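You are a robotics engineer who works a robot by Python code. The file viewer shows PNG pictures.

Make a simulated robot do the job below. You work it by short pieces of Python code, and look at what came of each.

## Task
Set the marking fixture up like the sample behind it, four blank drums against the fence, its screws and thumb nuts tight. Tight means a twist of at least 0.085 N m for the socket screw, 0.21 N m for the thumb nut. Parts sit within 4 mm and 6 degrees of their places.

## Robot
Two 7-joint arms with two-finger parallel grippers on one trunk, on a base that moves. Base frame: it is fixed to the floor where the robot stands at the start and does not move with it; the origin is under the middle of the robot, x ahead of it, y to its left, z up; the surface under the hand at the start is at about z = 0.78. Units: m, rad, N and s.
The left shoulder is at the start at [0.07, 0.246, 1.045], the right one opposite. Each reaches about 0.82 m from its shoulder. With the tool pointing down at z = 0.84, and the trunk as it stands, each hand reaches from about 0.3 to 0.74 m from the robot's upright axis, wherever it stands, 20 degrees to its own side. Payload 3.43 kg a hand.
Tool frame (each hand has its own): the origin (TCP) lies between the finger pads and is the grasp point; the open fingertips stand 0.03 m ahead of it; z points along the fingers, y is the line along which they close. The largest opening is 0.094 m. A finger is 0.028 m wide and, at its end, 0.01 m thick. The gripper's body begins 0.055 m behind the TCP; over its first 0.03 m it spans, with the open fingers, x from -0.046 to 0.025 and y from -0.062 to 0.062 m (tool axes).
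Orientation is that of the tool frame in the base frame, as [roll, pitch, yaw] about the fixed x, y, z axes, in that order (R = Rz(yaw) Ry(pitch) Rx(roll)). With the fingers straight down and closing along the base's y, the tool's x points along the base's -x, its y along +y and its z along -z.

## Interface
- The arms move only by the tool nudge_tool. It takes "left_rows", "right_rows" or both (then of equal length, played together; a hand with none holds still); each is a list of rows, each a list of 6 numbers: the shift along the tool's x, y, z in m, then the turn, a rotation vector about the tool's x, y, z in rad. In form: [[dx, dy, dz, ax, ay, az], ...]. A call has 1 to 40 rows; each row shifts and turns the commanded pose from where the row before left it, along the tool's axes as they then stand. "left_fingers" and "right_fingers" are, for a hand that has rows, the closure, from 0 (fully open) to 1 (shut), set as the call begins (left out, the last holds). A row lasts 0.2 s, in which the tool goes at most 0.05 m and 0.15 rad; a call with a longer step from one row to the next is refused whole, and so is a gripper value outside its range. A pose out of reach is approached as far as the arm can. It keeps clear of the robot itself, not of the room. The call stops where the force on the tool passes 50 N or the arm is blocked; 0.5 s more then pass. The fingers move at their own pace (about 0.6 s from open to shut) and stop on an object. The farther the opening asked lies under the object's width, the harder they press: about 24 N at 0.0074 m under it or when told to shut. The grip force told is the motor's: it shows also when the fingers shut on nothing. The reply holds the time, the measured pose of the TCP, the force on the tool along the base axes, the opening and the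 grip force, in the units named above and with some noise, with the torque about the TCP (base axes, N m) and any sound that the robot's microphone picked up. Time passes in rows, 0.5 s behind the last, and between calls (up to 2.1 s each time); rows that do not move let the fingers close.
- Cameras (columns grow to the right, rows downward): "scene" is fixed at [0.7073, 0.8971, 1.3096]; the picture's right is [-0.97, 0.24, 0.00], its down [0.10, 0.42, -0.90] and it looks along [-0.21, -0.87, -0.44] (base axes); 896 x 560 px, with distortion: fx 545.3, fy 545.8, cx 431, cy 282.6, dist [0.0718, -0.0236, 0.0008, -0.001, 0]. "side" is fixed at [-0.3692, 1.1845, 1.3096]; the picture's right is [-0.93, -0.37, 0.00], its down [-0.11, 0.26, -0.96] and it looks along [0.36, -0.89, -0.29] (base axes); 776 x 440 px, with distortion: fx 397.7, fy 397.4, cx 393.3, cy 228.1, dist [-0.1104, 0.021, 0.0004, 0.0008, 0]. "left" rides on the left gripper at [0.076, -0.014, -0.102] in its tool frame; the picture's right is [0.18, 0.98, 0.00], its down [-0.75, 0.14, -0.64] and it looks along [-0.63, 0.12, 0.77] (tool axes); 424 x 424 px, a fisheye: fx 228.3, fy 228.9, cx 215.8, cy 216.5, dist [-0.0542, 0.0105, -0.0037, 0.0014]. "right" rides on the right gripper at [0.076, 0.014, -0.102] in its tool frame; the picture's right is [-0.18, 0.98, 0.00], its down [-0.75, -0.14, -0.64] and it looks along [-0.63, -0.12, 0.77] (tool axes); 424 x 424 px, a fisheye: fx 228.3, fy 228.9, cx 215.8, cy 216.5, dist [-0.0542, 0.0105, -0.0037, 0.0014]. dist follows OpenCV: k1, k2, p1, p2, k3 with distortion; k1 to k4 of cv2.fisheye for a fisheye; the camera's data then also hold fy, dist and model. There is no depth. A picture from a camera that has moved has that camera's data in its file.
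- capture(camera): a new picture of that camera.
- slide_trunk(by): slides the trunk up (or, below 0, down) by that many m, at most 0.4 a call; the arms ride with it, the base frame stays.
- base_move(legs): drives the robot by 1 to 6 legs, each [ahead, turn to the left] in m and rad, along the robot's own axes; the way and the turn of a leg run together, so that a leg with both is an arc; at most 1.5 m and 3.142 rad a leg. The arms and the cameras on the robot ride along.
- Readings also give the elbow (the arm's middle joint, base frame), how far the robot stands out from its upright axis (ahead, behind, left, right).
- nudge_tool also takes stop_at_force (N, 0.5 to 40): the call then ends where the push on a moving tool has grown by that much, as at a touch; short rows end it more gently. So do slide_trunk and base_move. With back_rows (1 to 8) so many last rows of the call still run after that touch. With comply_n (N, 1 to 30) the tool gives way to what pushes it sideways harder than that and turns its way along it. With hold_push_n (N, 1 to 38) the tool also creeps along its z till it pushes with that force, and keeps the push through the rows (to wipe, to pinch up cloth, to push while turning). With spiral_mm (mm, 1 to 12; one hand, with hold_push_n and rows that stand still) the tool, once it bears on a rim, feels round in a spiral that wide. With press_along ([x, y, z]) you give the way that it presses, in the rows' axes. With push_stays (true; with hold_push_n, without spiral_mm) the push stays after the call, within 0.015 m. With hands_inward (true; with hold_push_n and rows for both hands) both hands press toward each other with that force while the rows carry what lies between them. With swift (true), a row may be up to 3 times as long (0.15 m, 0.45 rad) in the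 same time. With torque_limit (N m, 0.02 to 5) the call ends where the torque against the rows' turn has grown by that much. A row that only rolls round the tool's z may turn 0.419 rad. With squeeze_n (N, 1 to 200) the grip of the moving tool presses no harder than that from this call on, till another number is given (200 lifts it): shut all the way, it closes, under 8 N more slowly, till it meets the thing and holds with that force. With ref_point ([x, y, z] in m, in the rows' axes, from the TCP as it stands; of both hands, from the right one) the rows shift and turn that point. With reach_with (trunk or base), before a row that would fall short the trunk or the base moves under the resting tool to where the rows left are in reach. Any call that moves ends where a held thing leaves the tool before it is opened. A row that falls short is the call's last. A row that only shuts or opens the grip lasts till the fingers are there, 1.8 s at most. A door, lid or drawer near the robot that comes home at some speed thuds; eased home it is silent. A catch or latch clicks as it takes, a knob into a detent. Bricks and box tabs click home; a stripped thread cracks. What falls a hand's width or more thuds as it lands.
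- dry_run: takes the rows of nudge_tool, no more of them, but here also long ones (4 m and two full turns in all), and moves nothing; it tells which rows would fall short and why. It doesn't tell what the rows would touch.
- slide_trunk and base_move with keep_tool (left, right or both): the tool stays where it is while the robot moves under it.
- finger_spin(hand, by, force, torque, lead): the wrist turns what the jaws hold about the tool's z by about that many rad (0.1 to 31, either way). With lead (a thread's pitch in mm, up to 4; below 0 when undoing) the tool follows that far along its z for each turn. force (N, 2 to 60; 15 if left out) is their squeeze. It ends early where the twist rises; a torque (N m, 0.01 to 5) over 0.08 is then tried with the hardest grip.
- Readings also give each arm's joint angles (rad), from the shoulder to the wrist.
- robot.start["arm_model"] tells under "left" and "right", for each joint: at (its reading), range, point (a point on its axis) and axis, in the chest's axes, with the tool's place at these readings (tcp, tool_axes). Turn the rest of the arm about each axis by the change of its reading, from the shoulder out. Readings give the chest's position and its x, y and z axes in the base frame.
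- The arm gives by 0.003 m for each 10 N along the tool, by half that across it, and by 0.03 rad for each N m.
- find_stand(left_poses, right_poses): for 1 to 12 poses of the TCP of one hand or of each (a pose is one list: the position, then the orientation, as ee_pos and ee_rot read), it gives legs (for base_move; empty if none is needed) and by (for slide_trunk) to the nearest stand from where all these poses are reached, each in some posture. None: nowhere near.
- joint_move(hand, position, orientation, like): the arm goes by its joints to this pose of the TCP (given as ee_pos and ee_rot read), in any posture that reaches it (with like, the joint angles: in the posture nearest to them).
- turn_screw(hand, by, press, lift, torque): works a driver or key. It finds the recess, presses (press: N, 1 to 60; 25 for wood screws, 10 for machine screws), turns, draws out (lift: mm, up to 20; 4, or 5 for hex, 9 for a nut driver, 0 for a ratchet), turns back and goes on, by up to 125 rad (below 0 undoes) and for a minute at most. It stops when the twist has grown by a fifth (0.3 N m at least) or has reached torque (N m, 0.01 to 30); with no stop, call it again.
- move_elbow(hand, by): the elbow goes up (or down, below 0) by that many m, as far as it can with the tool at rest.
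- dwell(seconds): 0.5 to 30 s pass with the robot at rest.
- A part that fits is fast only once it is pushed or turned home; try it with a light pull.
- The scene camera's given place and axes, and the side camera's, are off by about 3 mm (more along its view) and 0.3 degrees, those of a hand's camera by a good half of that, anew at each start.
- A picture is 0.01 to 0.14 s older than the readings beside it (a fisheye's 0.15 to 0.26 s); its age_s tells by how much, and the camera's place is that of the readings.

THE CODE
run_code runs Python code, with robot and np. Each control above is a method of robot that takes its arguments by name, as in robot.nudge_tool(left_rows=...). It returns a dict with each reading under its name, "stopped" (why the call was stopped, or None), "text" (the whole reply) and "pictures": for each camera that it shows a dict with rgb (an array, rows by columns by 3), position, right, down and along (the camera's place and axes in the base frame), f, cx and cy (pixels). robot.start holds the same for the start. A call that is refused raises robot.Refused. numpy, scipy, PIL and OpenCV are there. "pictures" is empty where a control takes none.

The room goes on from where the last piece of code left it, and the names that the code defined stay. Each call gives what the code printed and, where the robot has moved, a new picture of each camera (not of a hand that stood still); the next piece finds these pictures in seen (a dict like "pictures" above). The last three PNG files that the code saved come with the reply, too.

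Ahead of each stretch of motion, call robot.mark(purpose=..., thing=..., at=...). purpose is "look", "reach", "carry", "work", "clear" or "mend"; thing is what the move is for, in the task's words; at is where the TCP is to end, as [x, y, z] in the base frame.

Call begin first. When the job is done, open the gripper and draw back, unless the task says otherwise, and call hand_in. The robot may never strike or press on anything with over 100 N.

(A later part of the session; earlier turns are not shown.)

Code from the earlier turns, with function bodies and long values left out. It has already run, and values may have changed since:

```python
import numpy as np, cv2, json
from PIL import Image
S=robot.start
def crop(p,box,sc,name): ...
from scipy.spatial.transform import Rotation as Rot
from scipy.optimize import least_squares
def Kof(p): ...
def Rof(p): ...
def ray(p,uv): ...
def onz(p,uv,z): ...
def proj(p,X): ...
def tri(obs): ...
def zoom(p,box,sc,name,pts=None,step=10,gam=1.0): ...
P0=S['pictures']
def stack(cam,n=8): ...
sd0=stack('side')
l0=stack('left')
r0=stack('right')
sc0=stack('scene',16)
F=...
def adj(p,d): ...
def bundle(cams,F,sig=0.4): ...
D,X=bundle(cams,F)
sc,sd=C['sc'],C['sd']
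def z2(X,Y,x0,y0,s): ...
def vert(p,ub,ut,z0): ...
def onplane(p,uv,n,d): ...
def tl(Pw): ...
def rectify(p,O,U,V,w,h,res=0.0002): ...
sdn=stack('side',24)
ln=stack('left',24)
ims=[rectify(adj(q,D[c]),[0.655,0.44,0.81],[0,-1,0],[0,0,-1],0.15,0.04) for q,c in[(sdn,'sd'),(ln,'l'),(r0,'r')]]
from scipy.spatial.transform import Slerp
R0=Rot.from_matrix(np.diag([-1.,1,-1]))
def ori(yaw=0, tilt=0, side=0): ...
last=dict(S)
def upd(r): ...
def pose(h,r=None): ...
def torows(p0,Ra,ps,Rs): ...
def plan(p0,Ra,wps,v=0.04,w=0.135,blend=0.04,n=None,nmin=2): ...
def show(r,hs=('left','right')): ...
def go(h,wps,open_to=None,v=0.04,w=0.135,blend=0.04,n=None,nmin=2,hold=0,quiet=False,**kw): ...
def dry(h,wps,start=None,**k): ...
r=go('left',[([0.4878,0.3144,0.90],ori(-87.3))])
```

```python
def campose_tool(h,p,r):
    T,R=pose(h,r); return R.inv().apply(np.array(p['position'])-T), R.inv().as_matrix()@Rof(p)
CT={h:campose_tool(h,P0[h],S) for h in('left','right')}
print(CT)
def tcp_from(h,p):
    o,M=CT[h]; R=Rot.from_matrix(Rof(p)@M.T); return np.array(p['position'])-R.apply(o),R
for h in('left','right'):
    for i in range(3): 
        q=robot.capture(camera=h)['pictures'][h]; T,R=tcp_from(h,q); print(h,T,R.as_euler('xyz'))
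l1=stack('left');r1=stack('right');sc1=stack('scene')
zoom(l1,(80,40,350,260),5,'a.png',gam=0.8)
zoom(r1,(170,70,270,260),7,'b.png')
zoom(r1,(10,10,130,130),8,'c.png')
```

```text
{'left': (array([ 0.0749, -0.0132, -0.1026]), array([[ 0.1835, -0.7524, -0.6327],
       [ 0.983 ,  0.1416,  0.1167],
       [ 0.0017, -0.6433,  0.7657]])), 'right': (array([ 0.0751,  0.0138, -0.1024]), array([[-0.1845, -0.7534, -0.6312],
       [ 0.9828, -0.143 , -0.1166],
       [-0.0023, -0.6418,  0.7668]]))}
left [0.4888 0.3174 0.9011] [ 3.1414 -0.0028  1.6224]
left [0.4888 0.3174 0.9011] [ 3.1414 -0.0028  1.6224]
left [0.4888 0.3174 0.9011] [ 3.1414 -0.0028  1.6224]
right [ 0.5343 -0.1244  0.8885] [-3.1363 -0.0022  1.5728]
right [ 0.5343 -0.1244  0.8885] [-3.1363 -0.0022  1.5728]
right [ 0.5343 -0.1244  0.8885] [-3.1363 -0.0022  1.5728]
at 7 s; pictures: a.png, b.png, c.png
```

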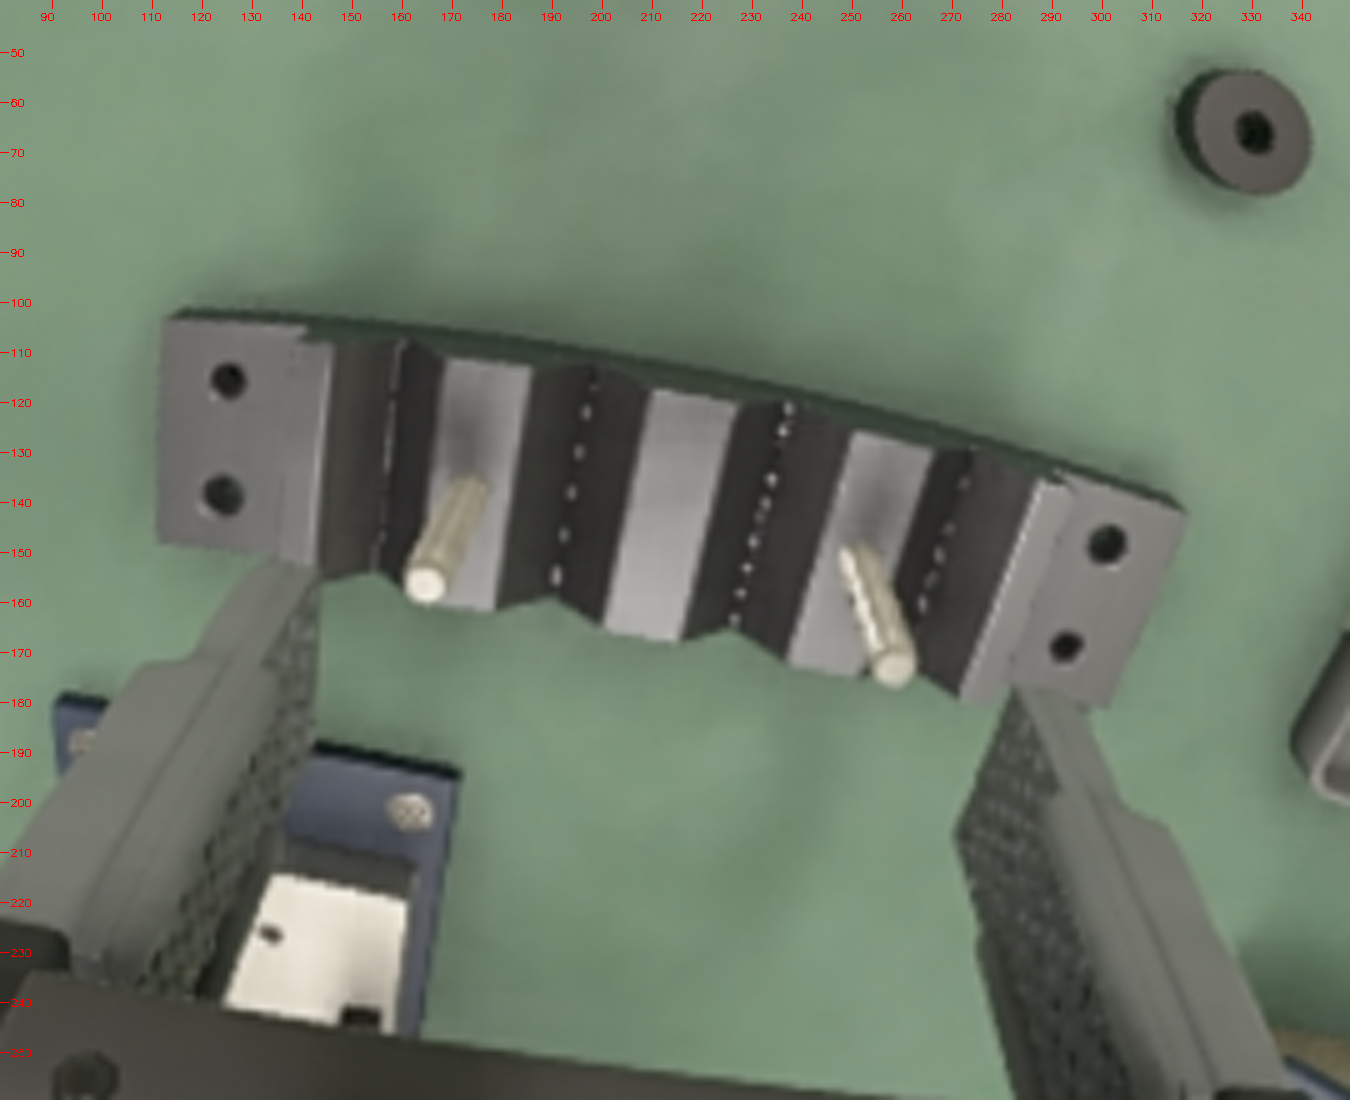

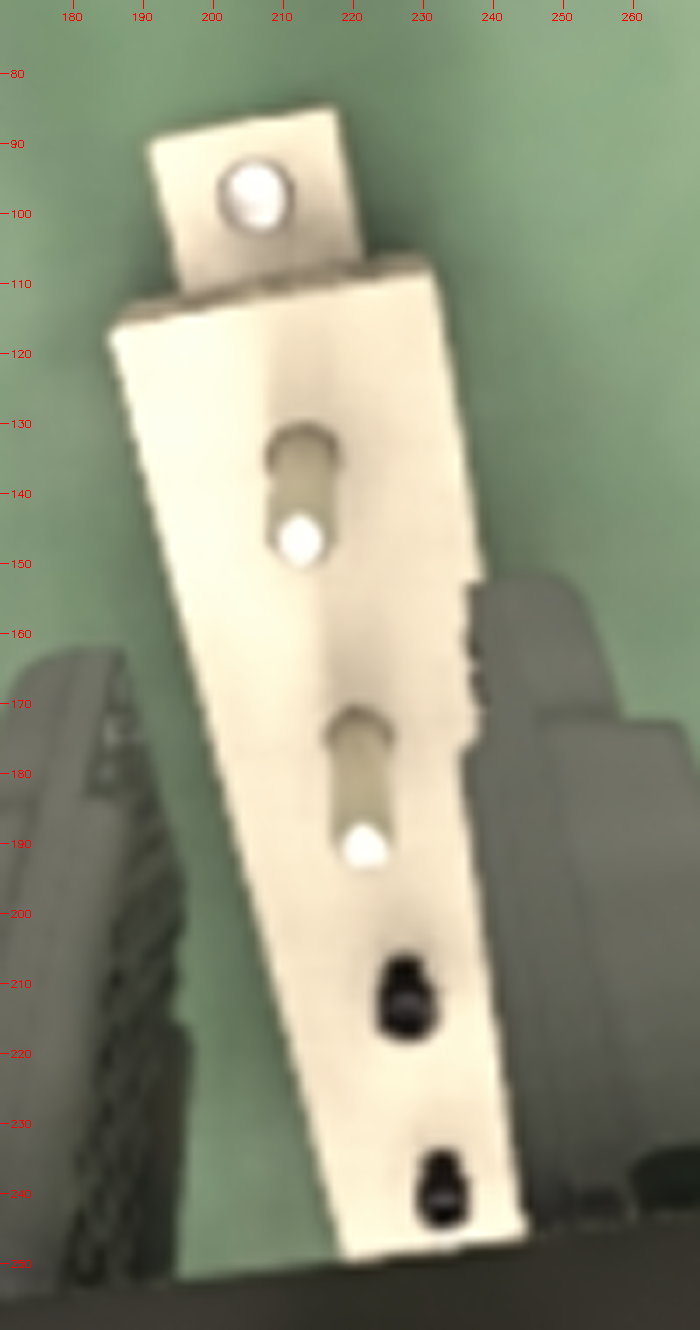

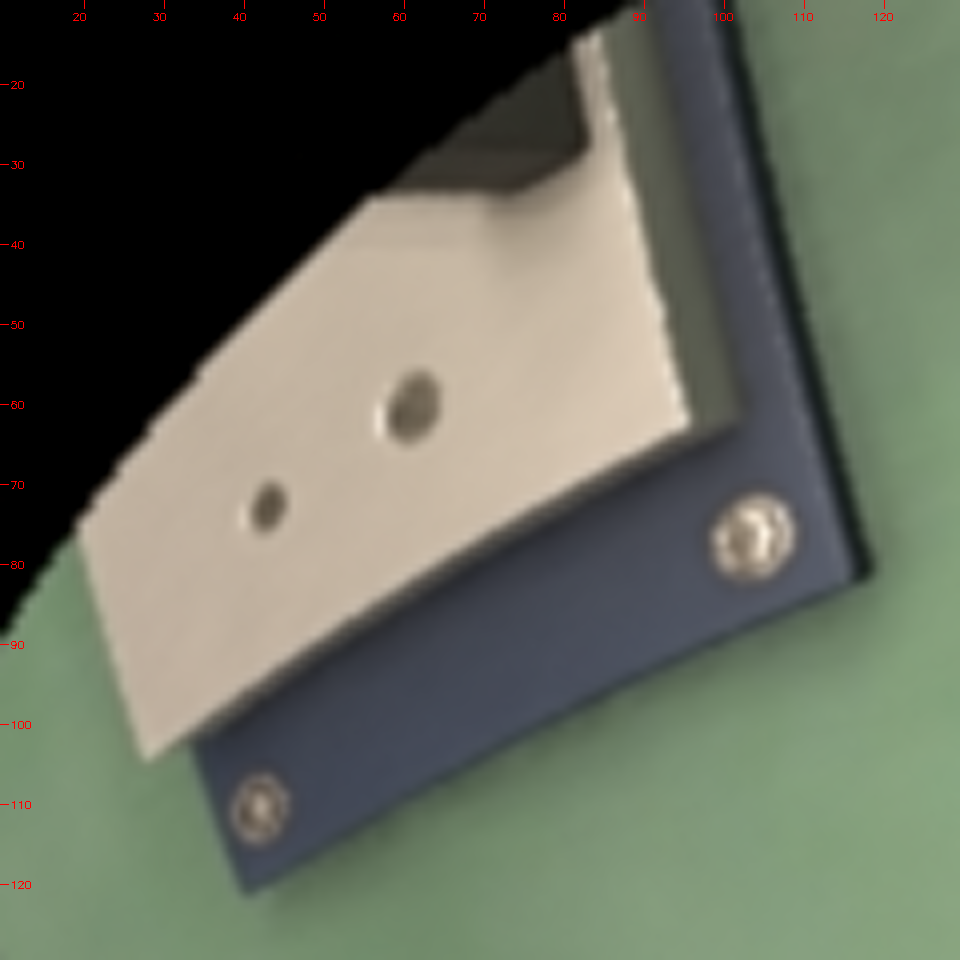

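```python
print(r['text']); print(r['pictures'].keys())
for h in r['pictures']:
    if h in('left','right'): print(h,campose_tool(h,r['pictures'][h],r)); print(r['pictures'][h]['position'])
print(l1['position'],r1['position'],campose_tool('left',l1,r)[0],campose_tool('right',r1,r)[0])
print(seen['left']['position'],seen['right']['position'])
```

```text
time: 6.6
left_ee_pos: [0.4889, 0.3144, 0.9024]
left_ee_rot: [3.141, 0.0, 1.623]
left_ft_force: [0.7, -0.8, -0.2]
left_torque: [0.02, 0.0, -0.02]
left_width: 0.094
left_finger_force: 0.0
left_joint angles: [2.684, 0.049, -0.161, 1.84, 0.298, -0.984, -1.447]
left_elbow: [0.223, 0.2677, 1.2923]
right_ee_pos: [0.5337, -0.1251, 0.8862]
right_ee_rot: [-3.14, -0.001, 1.574]
right_ft_force: [-0.2, 0.1, 0.5]
right_torque: [0.02, 0.04, 0.02]
right_width: 0.0297
right_finger_force: 0.0
right_joint angles: [2.018, 0.525, 1.084, 1.588, 1.492, 1.588, -1.124]
right_elbow: [0.3124, -0.3677, 1.1462]
left joints allow a turn about the tool's z of: [2.618, -1.745]
trunk travel left (down, up): [-0.625, 0.215]
robot x, y, heading: [-0.0049, 0.0015, -0.001]
stands out: [0.59, 0.272, 0.418, 0.447]
chest position: [0.0004, 0.0002, 1.0459]
chest axes: [[1.0, 0.0, -0.0003], [0.0, 1.0, 0.0001], [0.0003, -0.0001, 1.0]]
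dict_keys([])
[0.4718 0.3912 1.004 ] [ 0.5485 -0.0495  0.991 ] [ 0.0776 -0.013  -0.1016] [ 0.0757  0.0149 -0.1047]
[0.4718 0.3912 1.004 ] [ 0.5485 -0.0495  0.991 ]
at 7 s; pictures: none, as the robot has not moved
```

```python
VW={'sc':dict(p=sc0,cam='sc'),'sd':dict(p=sd0,cam='sd'),'l':dict(p=l0,cam='left',T=pose('left',S)),'r':dict(p=r0,cam='right',T=pose('right',S)),
    'l1':dict(p=l1,cam='left',T=pose('left')),'r1':dict(p=r1,cam='right',T=pose('right'))}
def add(v,org,s,d):
    for n,u in d.items(): F.setdefault(n,{})[v]=z2(u[0],u[1],org[0],org[1],s)
add('l1',(80,40),5,dict(V2=(228,380),V1=(222,496),V4=(1106,544),V3=(1066,646),S1=(425,584),S2=(894,667),N1=(1254,132),B2=(409,812),H2=(272,934)))
add('r1',(170,70),7,dict(Rk=(256,196),P1=(300,541),P2=(365,847),K1=(407,1008),K2=(443,1197)))
add('r1',(10,10),8,dict(H4=(408,408),H3=(264,509),B4=(753,537)))
add('sc',(365,250),16,dict(P1=(497,415),P2=(436,275),K1=(386,268),K2=(335,142)))
add('sd',(265,215),16,dict(P1=(680,312),P2=(766,265),K1=(855,285),K2=(935,248)))
NOM={'left':np.array([0.076,-0.014,-0.102]),'right':np.array([0.076,0.014,-0.102])}
def camM(h):
    s=1 if h=='left' else -1
    a=-NOM[h]*[1,1,0]; a=a/np.linalg.norm(a); e=np.deg2rad(40)
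    al=a*np.sin(e)+np.array([0,0,1])*np.cos(e); dn=a*np.cos(e)-np.array([0,0,1])*np.sin(e)
    return np.array([np.cross(dn,al),dn,al]).T
print(camM('left'),camM('right'))
def fromT(v,m=np.zeros(6)):
    T,R=v['T'];h=v['cam'];q=dict(v['p'])
    q['position']=T+R.apply(NOM[h]+m[:3]); q['right'],q['down'],q['along']=(R.as_matrix()@Rot.from_rotvec(m[3:]).as_matrix()@camM(h)).T
    return q
def fromP(v,m=np.zeros(6)):
    h=v['cam'];p=v['p'];R=Rot.from_matrix(Rof(p)@camM(h).T)
    return fromT(dict(p=p,cam=h,T=(np.array(p['position'])-R.apply(NOM[h]),R)),m)
def bundle2(VW,F,src,sp=0.0007,sr=0.002,sig=0.3,extra=None):
    names=[n for n in F if sum(c in VW for c in F[n])>1]; vn=list(VW)
    X0=np.array([tri([(VW[c]['p'],u) for c,u in F[n].items() if c in VW])[0] for n in names])
    idx={c:[j for j,n in enumerate(names) if c in F[n]] for c in vn}; U={c:np.array([F[names[j]][c] for j in idx[c]]) for c in vn}
    def cams_(x):
        M={'left':x[:6],'right':x[6:12]};D=x[12:12+6*len(vn)].reshape(-1,6)
        return M,D,{c:adj(src(VW[c],M[VW[c]['cam']]) if 'T' in VW[c] else VW[c]['p'],D[i]) for i,c in enumerate(vn)}
    def res(x):
        M,D,cs=cams_(x);X=x[12+6*len(vn):].reshape(-1,3);r=[]
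        for m in M.values(): r+=list(m[:3]/0.0018)+list(m[3:]/0.003)
        for i,c in enumerate(vn):
            a,b=(sp,sr) if 'T' in VW[c] else (0.003,0.005)
            r+=list(D[i,:3]/a)+list(D[i,3:]/b)
            if len(idx[c]): r+=list(((proj(cs[c],X[idx[c]])-U[c])/sig).ravel())
        if extra: r+=list(extra(dict(zip(names,X))))
        return np.array(r)
    s=least_squares(res,np.r_[np.zeros(12+6*len(vn)),X0.ravel()],loss='soft_l1',x_scale=0.002,max_nfev=40)
    M,D,cs=cams_(s.x);X=dict(zip(names,s.x[12+6*len(vn):].reshape(-1,3)))
    return s.cost,M,dict(zip(vn,D)),cs,X
def flat(X):
    r=[]
    for g in(['H1','H2','H3','H4'],['V1','V2','V3','V4'],['B1','B2','B4'],['P1','P2'],['K1','K2'],['S1','S2']):
        z=np.array([X[n][2] for n in g]); r+=list((z-z.mean())/0.0002)
    return r
for src in(fromT,fromP):
    c,M,DD,CS,X=bundle2(VW,F,src,extra=flat); print(src.__name__,c,M)
    for k in DD: print(k,DD[k])
    print({n:tuple(np.round(v,4).tolist()) for n,v in X.items()})
```

```text
[[ 0.1812 -0.7534 -0.6322]
 [ 0.9835  0.1388  0.1164]
 [ 0.     -0.6428  0.766 ]] [[-0.1812 -0.7534 -0.6322]
 [ 0.9835 -0.1388 -0.1164]
 [ 0.     -0.6428  0.766 ]]
fromT 36.95258072635805 {'left': array([ 0.0032,  0.0003, -0.0021,  0.0013, -0.0034, -0.007 ]), 'right': array([-0.0035, -0.0002,  0.0006, -0.0015, -0.0033,  0.0019])}
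sc [ 0.0013 -0.0052 -0.0019  0.0062  0.0007 -0.0033]
sd [-0.0023 -0.002  -0.0005  0.003  -0.0027 -0.0043]
l [ 0.0001  0.0001  0.0004 -0.0001 -0.0012 -0.0008]
r [-0.     -0.     -0.0004  0.0003  0.0002  0.0004]
l1 [-0.0001  0.0004 -0.0001 -0.      0.0004  0.0101]
r1 [ 0.     -0.0003  0.0003 -0.0015 -0.0003 -0.0013]
{'H1': (0.3903, 0.1849, 0.8031), 'H2': (0.416, 0.1849, 0.8031), 'H3': (0.3897, -0.0015, 0.8031), 'H4': (0.4155, -0.0013, 0.8031), 'B1': (0.359, 0.2208, 0.7878), 'B2': (0.4465, 0.2202, 0.7878), 'B4': (0.4469, -0.0377, 0.7877), 'V1': (0.3958, 0.2961, 0.7908), 'V2': (0.3946, 0.3222, 0.7907), 'V3': (0.5813, 0.305, 0.7906), 'V4': (0.5799, 0.3311, 0.7907), 'S1': (0.4503, 0.3119, 0.8466), 'S2': (0.5259, 0.3157, 0.8467), 'N1': (0.5743, 0.4291, 0.7936), 'Rk': (0.5327, -0.0868, 0.7834), 'SB1': (0.6893, 0.2213, 0.8398), 'SB2': (0.7685, 0.2241, 0.8786), 'SN1': (0.6944, 0.1296, 0.9319), 'SN2': (0.6941, 0.053, 0.932), 'Y2': (0.8212, -0.1734, 0.7923), 'P1': (0.5324, -0.1207, 0.8216), 'P2': (0.5326, -0.1629, 0.8216), 'K1': (0.5325, -0.203, 0.8053), 'K2': (0.5325, -0.2442, 0.8053)}
fromP 34.666798127310145 {'left': array([ 0.0026,  0.0006, -0.0032, -0.0004, -0.0029, -0.0036]), 'right': array([-0.0025,  0.    ,  0.0017, -0.0018, -0.0057, -0.0001])}
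sc [ 0.0028 -0.0046 -0.001   0.0062  0.0005 -0.0043]
sd [-0.0013 -0.0005  0.      0.0033 -0.0037 -0.0049]
l [-0.0001  0.0001  0.      0.0004 -0.     -0.0011]
r [ 0.0001  0.     -0.0001  0.0002 -0.0004  0.0009]
l1 [-0.0001  0.0001  0.0002 -0.001   0.0002  0.011 ]
r1 [-0.     -0.0001 -0.0001 -0.0009 -0.0005 -0.0009]
{'H1': (0.3913, 0.1859, 0.804), 'H2': (0.417, 0.1859, 0.8041), 'H3': (0.3904, -0.0003, 0.8041), 'H4': (0.4162, -0.0001, 0.8041), 'B1': (0.36, 0.2217, 0.7886), 'B2': (0.4476, 0.2212, 0.7887), 'B4': (0.4476, -0.0366, 0.7886), 'V1': (0.3969, 0.2971, 0.7918), 'V2': (0.3958, 0.3232, 0.7917), 'V3': (0.5824, 0.306, 0.7917), 'V4': (0.5811, 0.332, 0.7917), 'S1': (0.4514, 0.3128, 0.8476), 'S2': (0.5271, 0.3166, 0.8477), 'N1': (0.5755, 0.4301, 0.7948), 'Rk': (0.5335, -0.086, 0.7841), 'SB1': (0.6903, 0.2221, 0.8409), 'SB2': (0.7695, 0.2249, 0.8797), 'SN1': (0.6953, 0.1304, 0.9329), 'SN2': (0.6949, 0.0538, 0.933), 'Y2': (0.8218, -0.173, 0.7931), 'P1': (0.5331, -0.1201, 0.8224), 'P2': (0.5332, -0.1623, 0.8224), 'K1': (0.5331, -0.2025, 0.8061), 'K2': (0.533, -0.2437, 0.8062)}
at 7 s; pictures: none, as the robot has not moved
```

```python
c,M,DD,CS,X=bundle2(VW,F,fromT,extra=flat)
robot.mark(purpose='reach',thing='V-block of the marking fixture',at=[0.4881,0.3138,0.843])
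r=go('left',[([0.4881,0.3138,0.843],ori(-87.3))],v=0.02)
def grip(h,w=0,quiet=False,**kw):
    r=upd(robot.nudge_tool(**{h+'_rows':[[0.]*6],h+'_fingers':float(np.clip(1-w/0.094,0,1))},**kw))
    if not quiet: show(r,(h,))
    return r
r=grip('left',0)
```

```text
left p [0.4884 0.3142 0.844 ] z [ 0.001  0.    -1.   ] x [-0.043  0.999  0.   ] F [0.3, -0.3, 0.0] T [-0.01, 0.0, 0.02] w 0.094 g 0.1 q [2.559, 0.072, -0.147, 1.85, 0.246, -0.819, -1.499]
t 8.1 stopped None ["left joints allow a turn about the tool's z of: [2.443, -2.094]"]
left p [0.4872 0.3144 0.8445] z [ 0.001  0.    -1.   ] x [-0.041  0.999 -0.   ] F [-3.5, 0.3, 0.4] T [0.04, -0.35, -0.03] w 0.0833 g 24.3 q [2.557, 0.072, -0.145, 1.85, 0.246, -0.819, -1.499]
t 9.1 stopped None ["left joints allow a turn about the tool's z of: [2.443, -2.094]"]
at 9 s; pictures: scene, left, side
```

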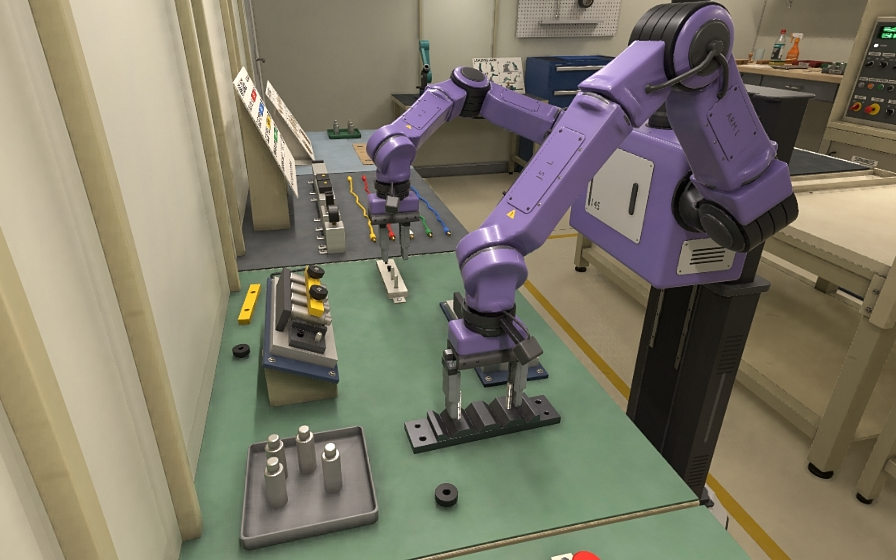

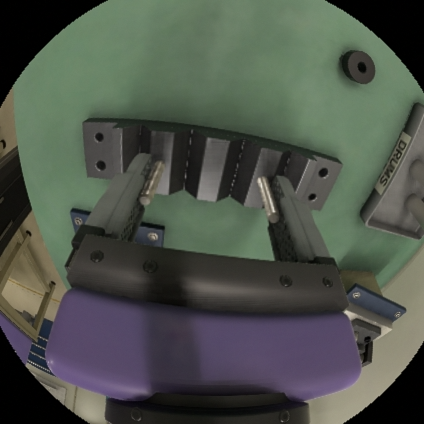

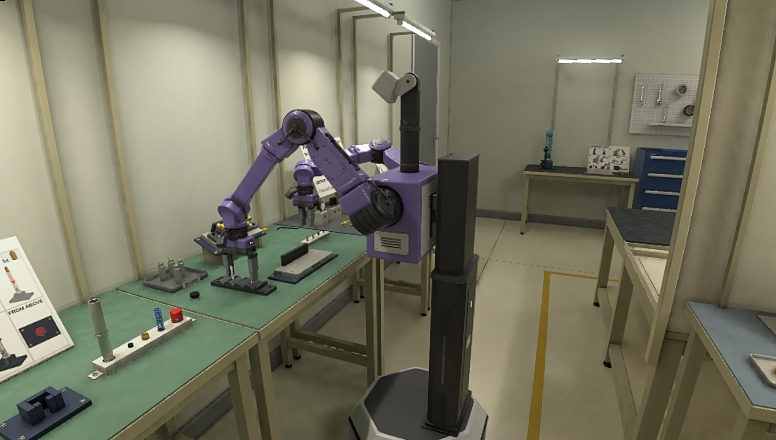

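```python
l2=stack('left');VW['l2']=dict(p=l2,cam='left',T=pose('left'))
robot.mark(purpose='carry',thing='V-block of the marking fixture',at=[0.403,0.092,0.866])
r=go('left',[([0.4872,0.3144,0.885],None)],v=0.015)
l3=stack('left')
zoom(l2,(70,100,350,230),5,'a.png',gam=0.7)
zoom(l3,(70,100,350,230),5,'b.png',gam=0.7)
```

```text
left p [0.4877 0.3124 0.8831] z [-0.005 -0.002 -1.   ] x [-0.043  0.999 -0.002] F [-0.4, -0.5, -16.6] T [0.0, -0.01, -0.02] w 0.0833 g 24.0 q [2.653, 0.049, -0.154, 1.852, 0.29, -0.937, -1.468]
t 11.3 stopped None ["left joints allow a turn about the tool's z of: [2.618, -1.745]"]
at 11 s; pictures: scene, left, side, a.png, b.png
```

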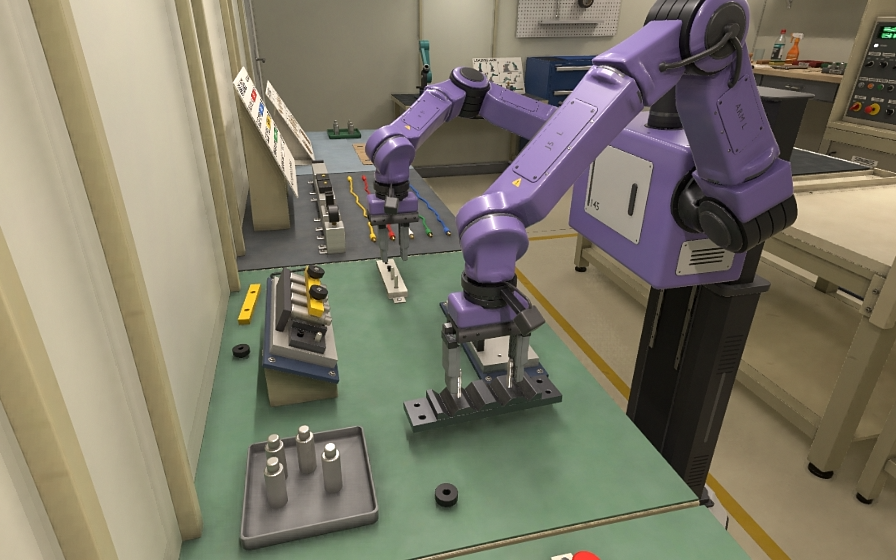

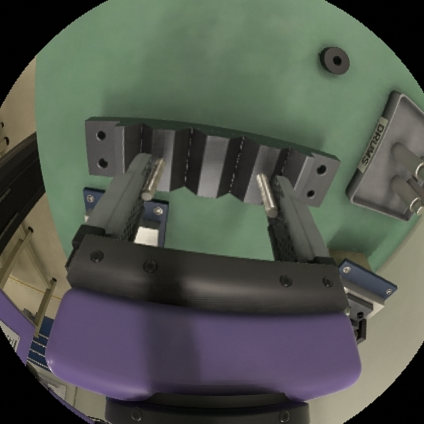

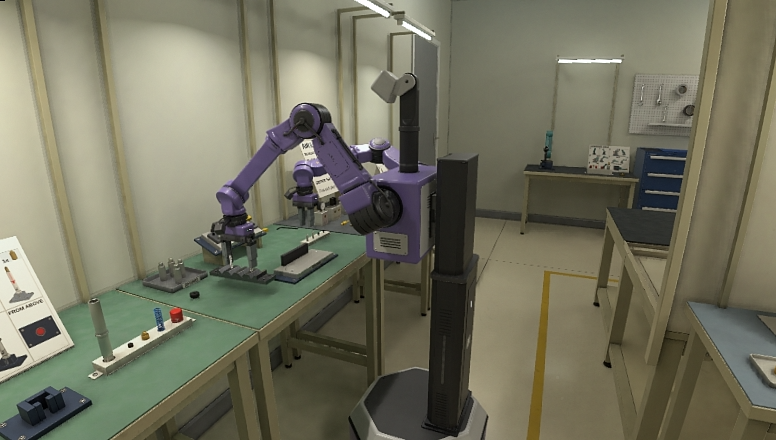

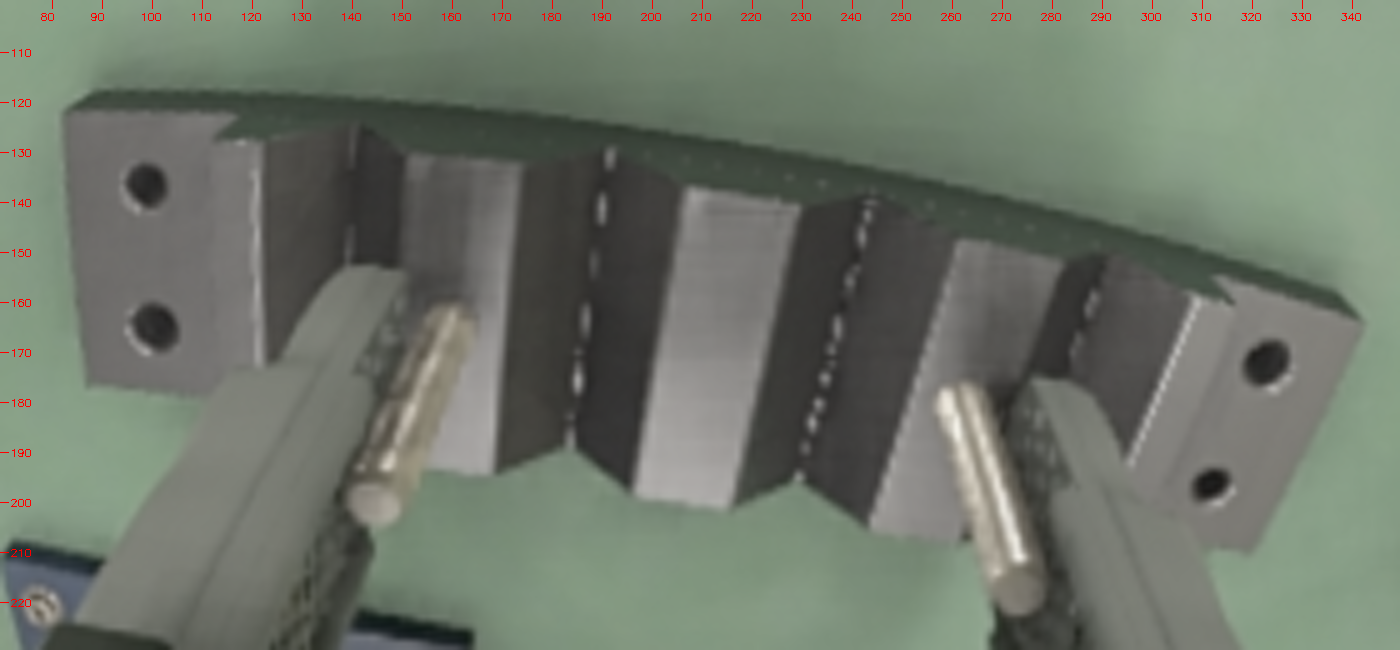

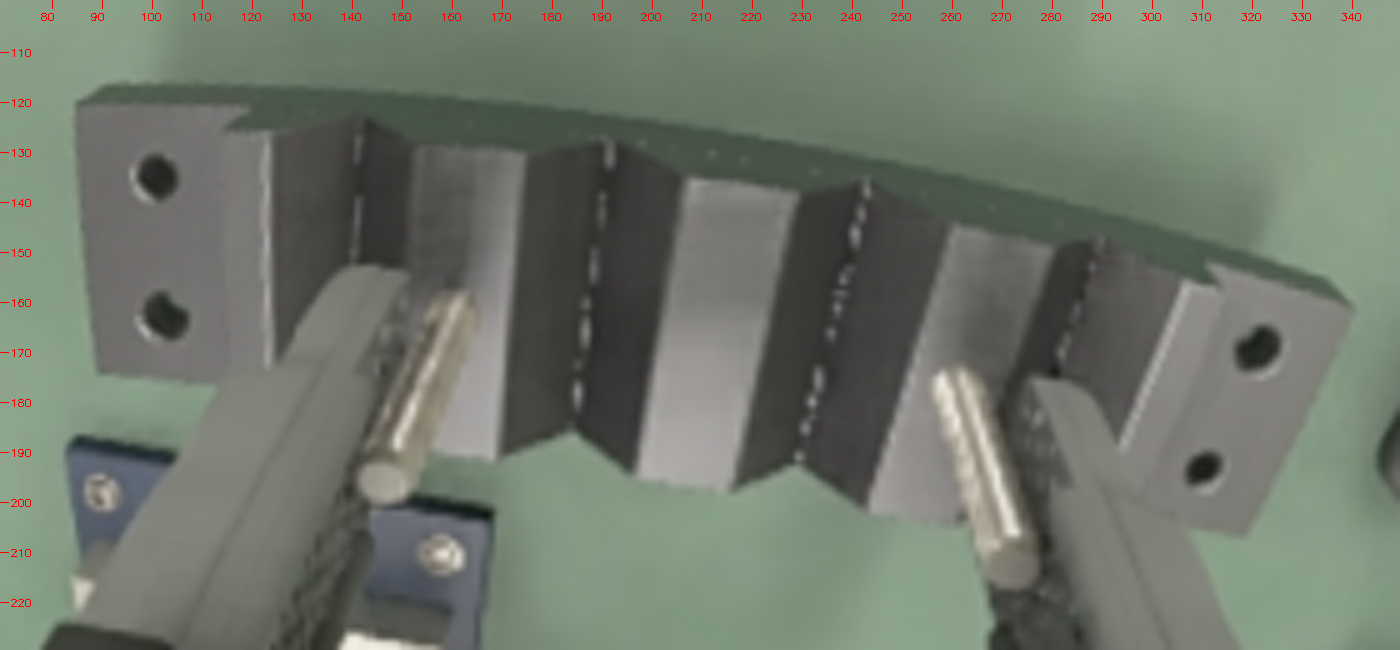

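```python
l4=stack('left')
def shift(a,b,u,hw=8):
    x,y=int(round(u[0])),int(round(u[1]))
    A=a['rgb'].mean(2).astype(np.float32);B=b['rgb'].mean(2).astype(np.float32)
    t=cv2.resize(A[y-hw:y+hw+1,x-hw:x+hw+1],None,fx=8,fy=8,interpolation=cv2.INTER_CUBIC)
    s=cv2.resize(B[y-hw-6:y+hw+7,x-hw-6:x+hw+7],None,fx=8,fy=8,interpolation=cv2.INTER_CUBIC)
    m=cv2.matchTemplate(s,t,cv2.TM_CCOEFF_NORMED);_,mx,_,loc=cv2.minMaxLoc(m)
    return np.array(loc)/8-6,round(mx,3)
for u in[(100,135),(102,162),(320,168),(310,193)]: print(shift(l3,l4,u),shift(l3,seen['left'],u))
# block model: long axis = y, origin at bottom middle
BM={'V2':[-.013,-.093,.0105],'V1':[.013,-.093,.0105],'V4':[-.013,.093,.0105],'V3':[.013,.093,.0105],'S1':[0,-.038,.0665],'S2':[0,.038,.0665]}
def toolcam(h,p,m=None):
    return fromT(dict(p=p,cam=h,T=(np.zeros(3),Rot.identity())),M[h] if m is None else m)
def pnp(cam,Xm,U,p0,Ra,prior=None):
    Xm=np.array(Xm,float);U=np.array(U,float)
    def f(x):
        r=(proj(cam,(Rot.from_rotvec(x[3:])*Ra).apply(Xm)+p0+x[:3])-U).ravel()/0.3
        return np.r_[r,x/np.array(prior)] if prior is not None else r
    s=least_squares(f,np.zeros(6),x_scale=0.01)
    return p0+s.x[:3],Rot.from_rotvec(s.x[3:])*Ra,s.x[3:],np.round(s.fun[:2*len(U)]*0.3,1)
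u2=[z2(*u,70,100,5) for u in[(146,187),(153,329),(1267,363),(1211,485),(374,503),(1021,591)]]
u3=[z2(*u,70,100,5) for u in[(154,178),(162,317),(1258,349),(1204,470),(383,483),(1015,568)]]
for u in(u2,u3):
    a=pnp(toolcam('left',l3),list(BM.values()),u,np.array([0,0,.064]),R0); print(a[0],a[2],a[3])
```

```text
(array([0., 0.]), 1.0) (array([0., 0.]), 1.0)
(array([0., 0.]), 1.0) (array([0., 0.]), 1.0)
(array([0., 0.]), 1.0) (array([0., 0.]), 1.0)
(array([0., 0.]), 1.0) (array([0., 0.]), 1.0)
[ 0.0003 -0.0022  0.063 ] [ 0.0048 -0.0053 -0.0104] [-0.2  0.   0.2  0.  -0.  -0.1 -0.  -0.   0.  -0.2  0.   0.2]
[ 0.0006 -0.0023  0.067 ] [ 0.0077 -0.0016 -0.0114] [-0.  -0.   0.1  0.2 -0.  -0.1 -0.1 -0.1 -0.  -0.2  0.1  0.3]
at 11 s; pictures: none, as the robot has not moved
```

```python
r=go('left',[([0.475,0.29,0.935],ori(-80)),([0.403,0.094,0.935],ori(0))],v=0.03,w=0.125,blend=0.05)
l5=stack('left')
for u in[(100,135),(102,162),(320,168),(310,193)]: print(shift(l3,l5,u))
zoom(l5,(70,60,350,230),5,'a.png',gam=0.8)
```

```text
left p [0.413  0.1267 0.9408] z [ 0.006  0.003 -1.   ] x [-0.973  0.231 -0.005] F [0.5, 0.5, 0.1] T [-0.05, 0.01, 0.02] w 0.0001 g 14.3 q [2.967, -0.117, 0.311, 2.07, 0.339, -1.014, 0.319]
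t 14.7 stopped stopped in row 15 (left hand): the held thing left the tool; the commanded pose is now the measured one ["left joints allow a turn about the tool's z of: [5.236, -2.618]", 'stopped in row 15 (left hand): the held thing left the tool; the commanded pose is now the measured one']
(array([6., 6.]), 0.374)
(array([-6.   ,  4.625]), 0.446)
(array([-0.875,  1.25 ]), 0.369)
(array([-2.875, -5.625]), 0.48)
at 15 s; pictures: scene, left, side, a.png
```

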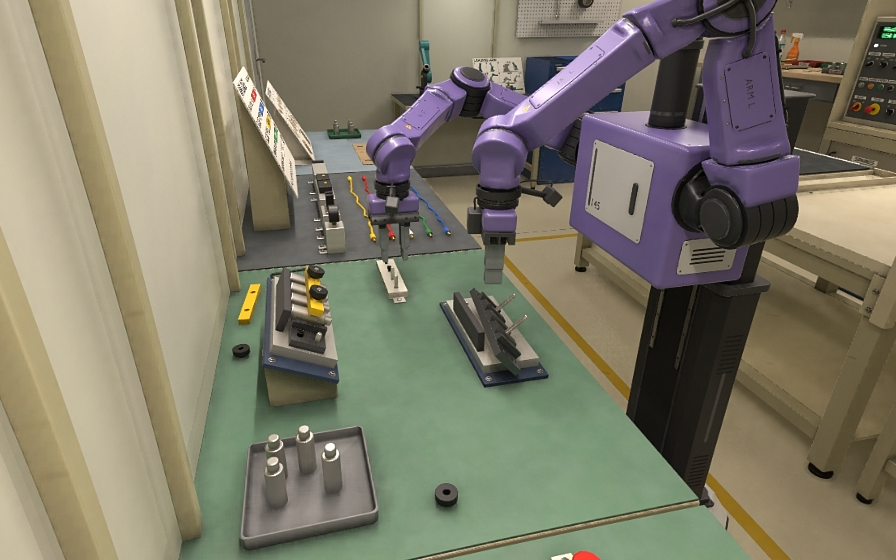

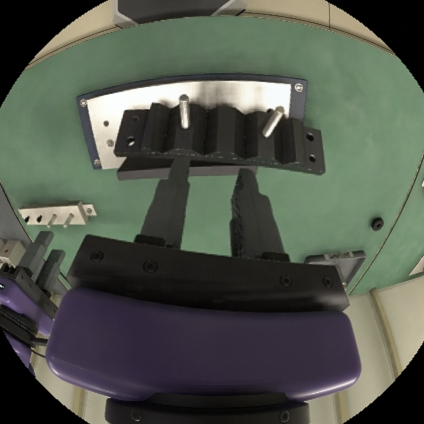

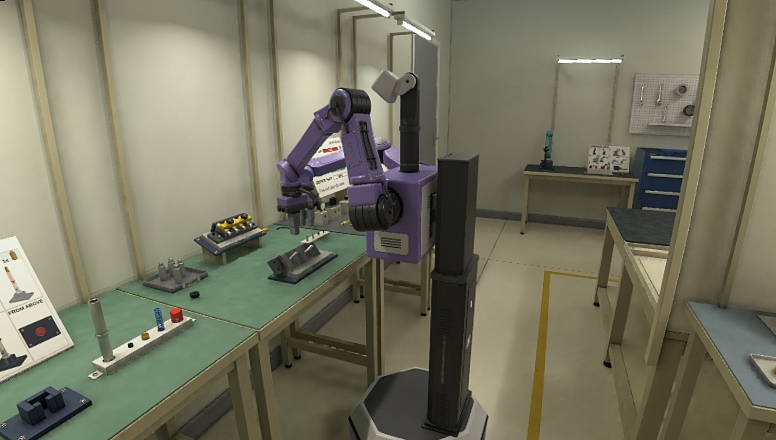

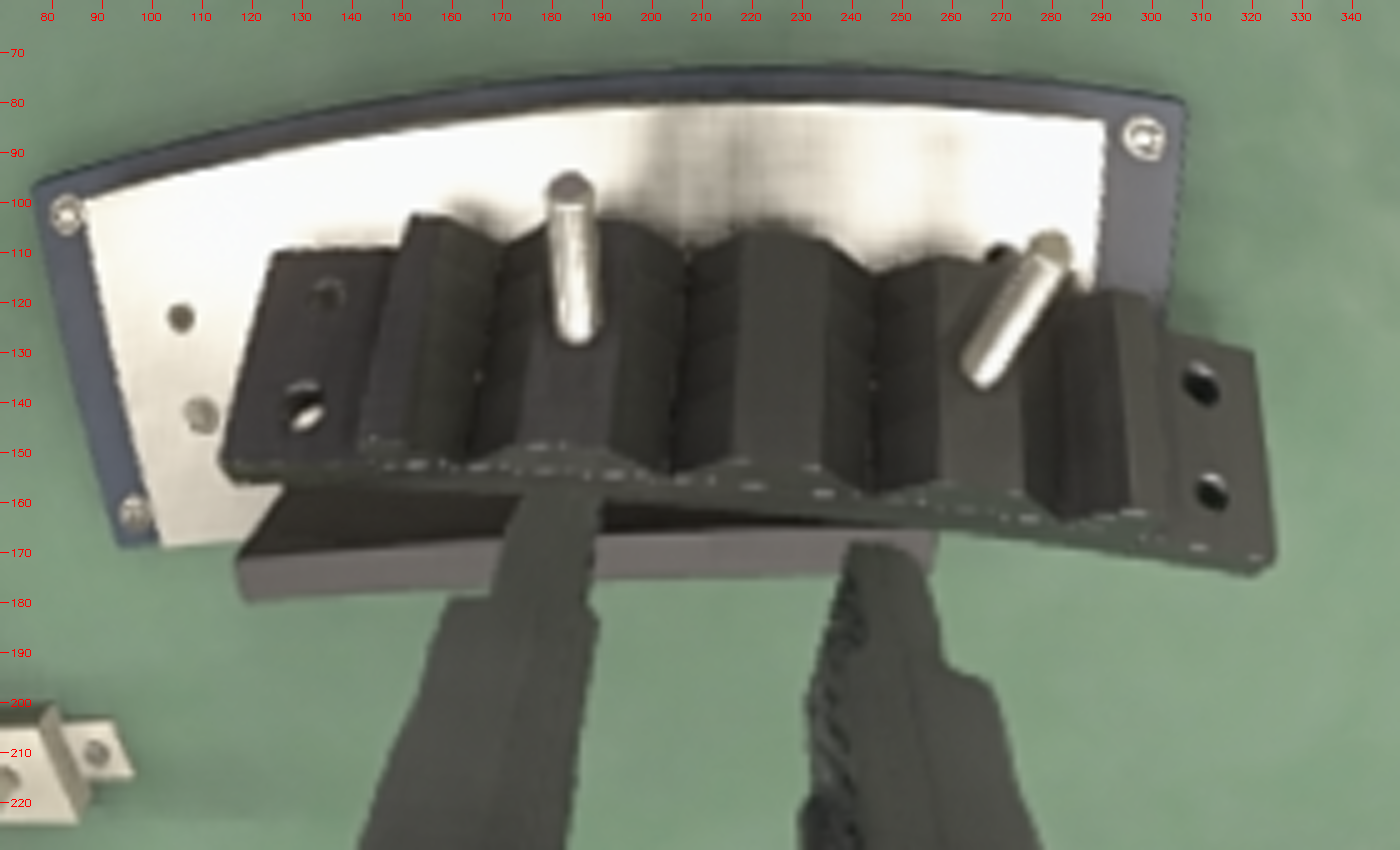

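```python
robot.mark(purpose='mend',thing='V-block of the marking fixture',at=[0.413,0.127,0.94])
r=upd(robot.dwell(seconds=0.5)); show(r)
l6=stack('left');sc6=stack('scene');sd6=stack('side')
zoom(l6,(70,60,350,230),5,'a.png',gam=0.6)
zoom(sc6,(430,275,560,395),9,'b.png',gam=0.7)
zoom(sd6,(255,225,345,295),12,'c.png',gam=0.7)
```

```text
left p [0.413  0.1263 0.9409] z [ 0.004  0.006 -1.   ] x [-0.973  0.231 -0.003] F [0.4, 0.2, -0.1] T [0.0, 0.01, 0.0] w 0.0001 g 14.3 q [2.967, -0.117, 0.311, 2.07, 0.339, -1.014, 0.319]
right p [ 0.5336 -0.1238  0.8881] z [ 0.     0.001 -1.   ] x [-0.003  1.     0.001] F [-0.2, 0.7, -0.1] T [-0.01, 0.0, -0.02] w 0.0297 g 0.1 q [2.016, 0.525, 1.084, 1.588, 1.492, 1.587, -1.122]
t 15.2 stopped None []
at 15 s; pictures: scene, side, a.png, b.png, c.png
```

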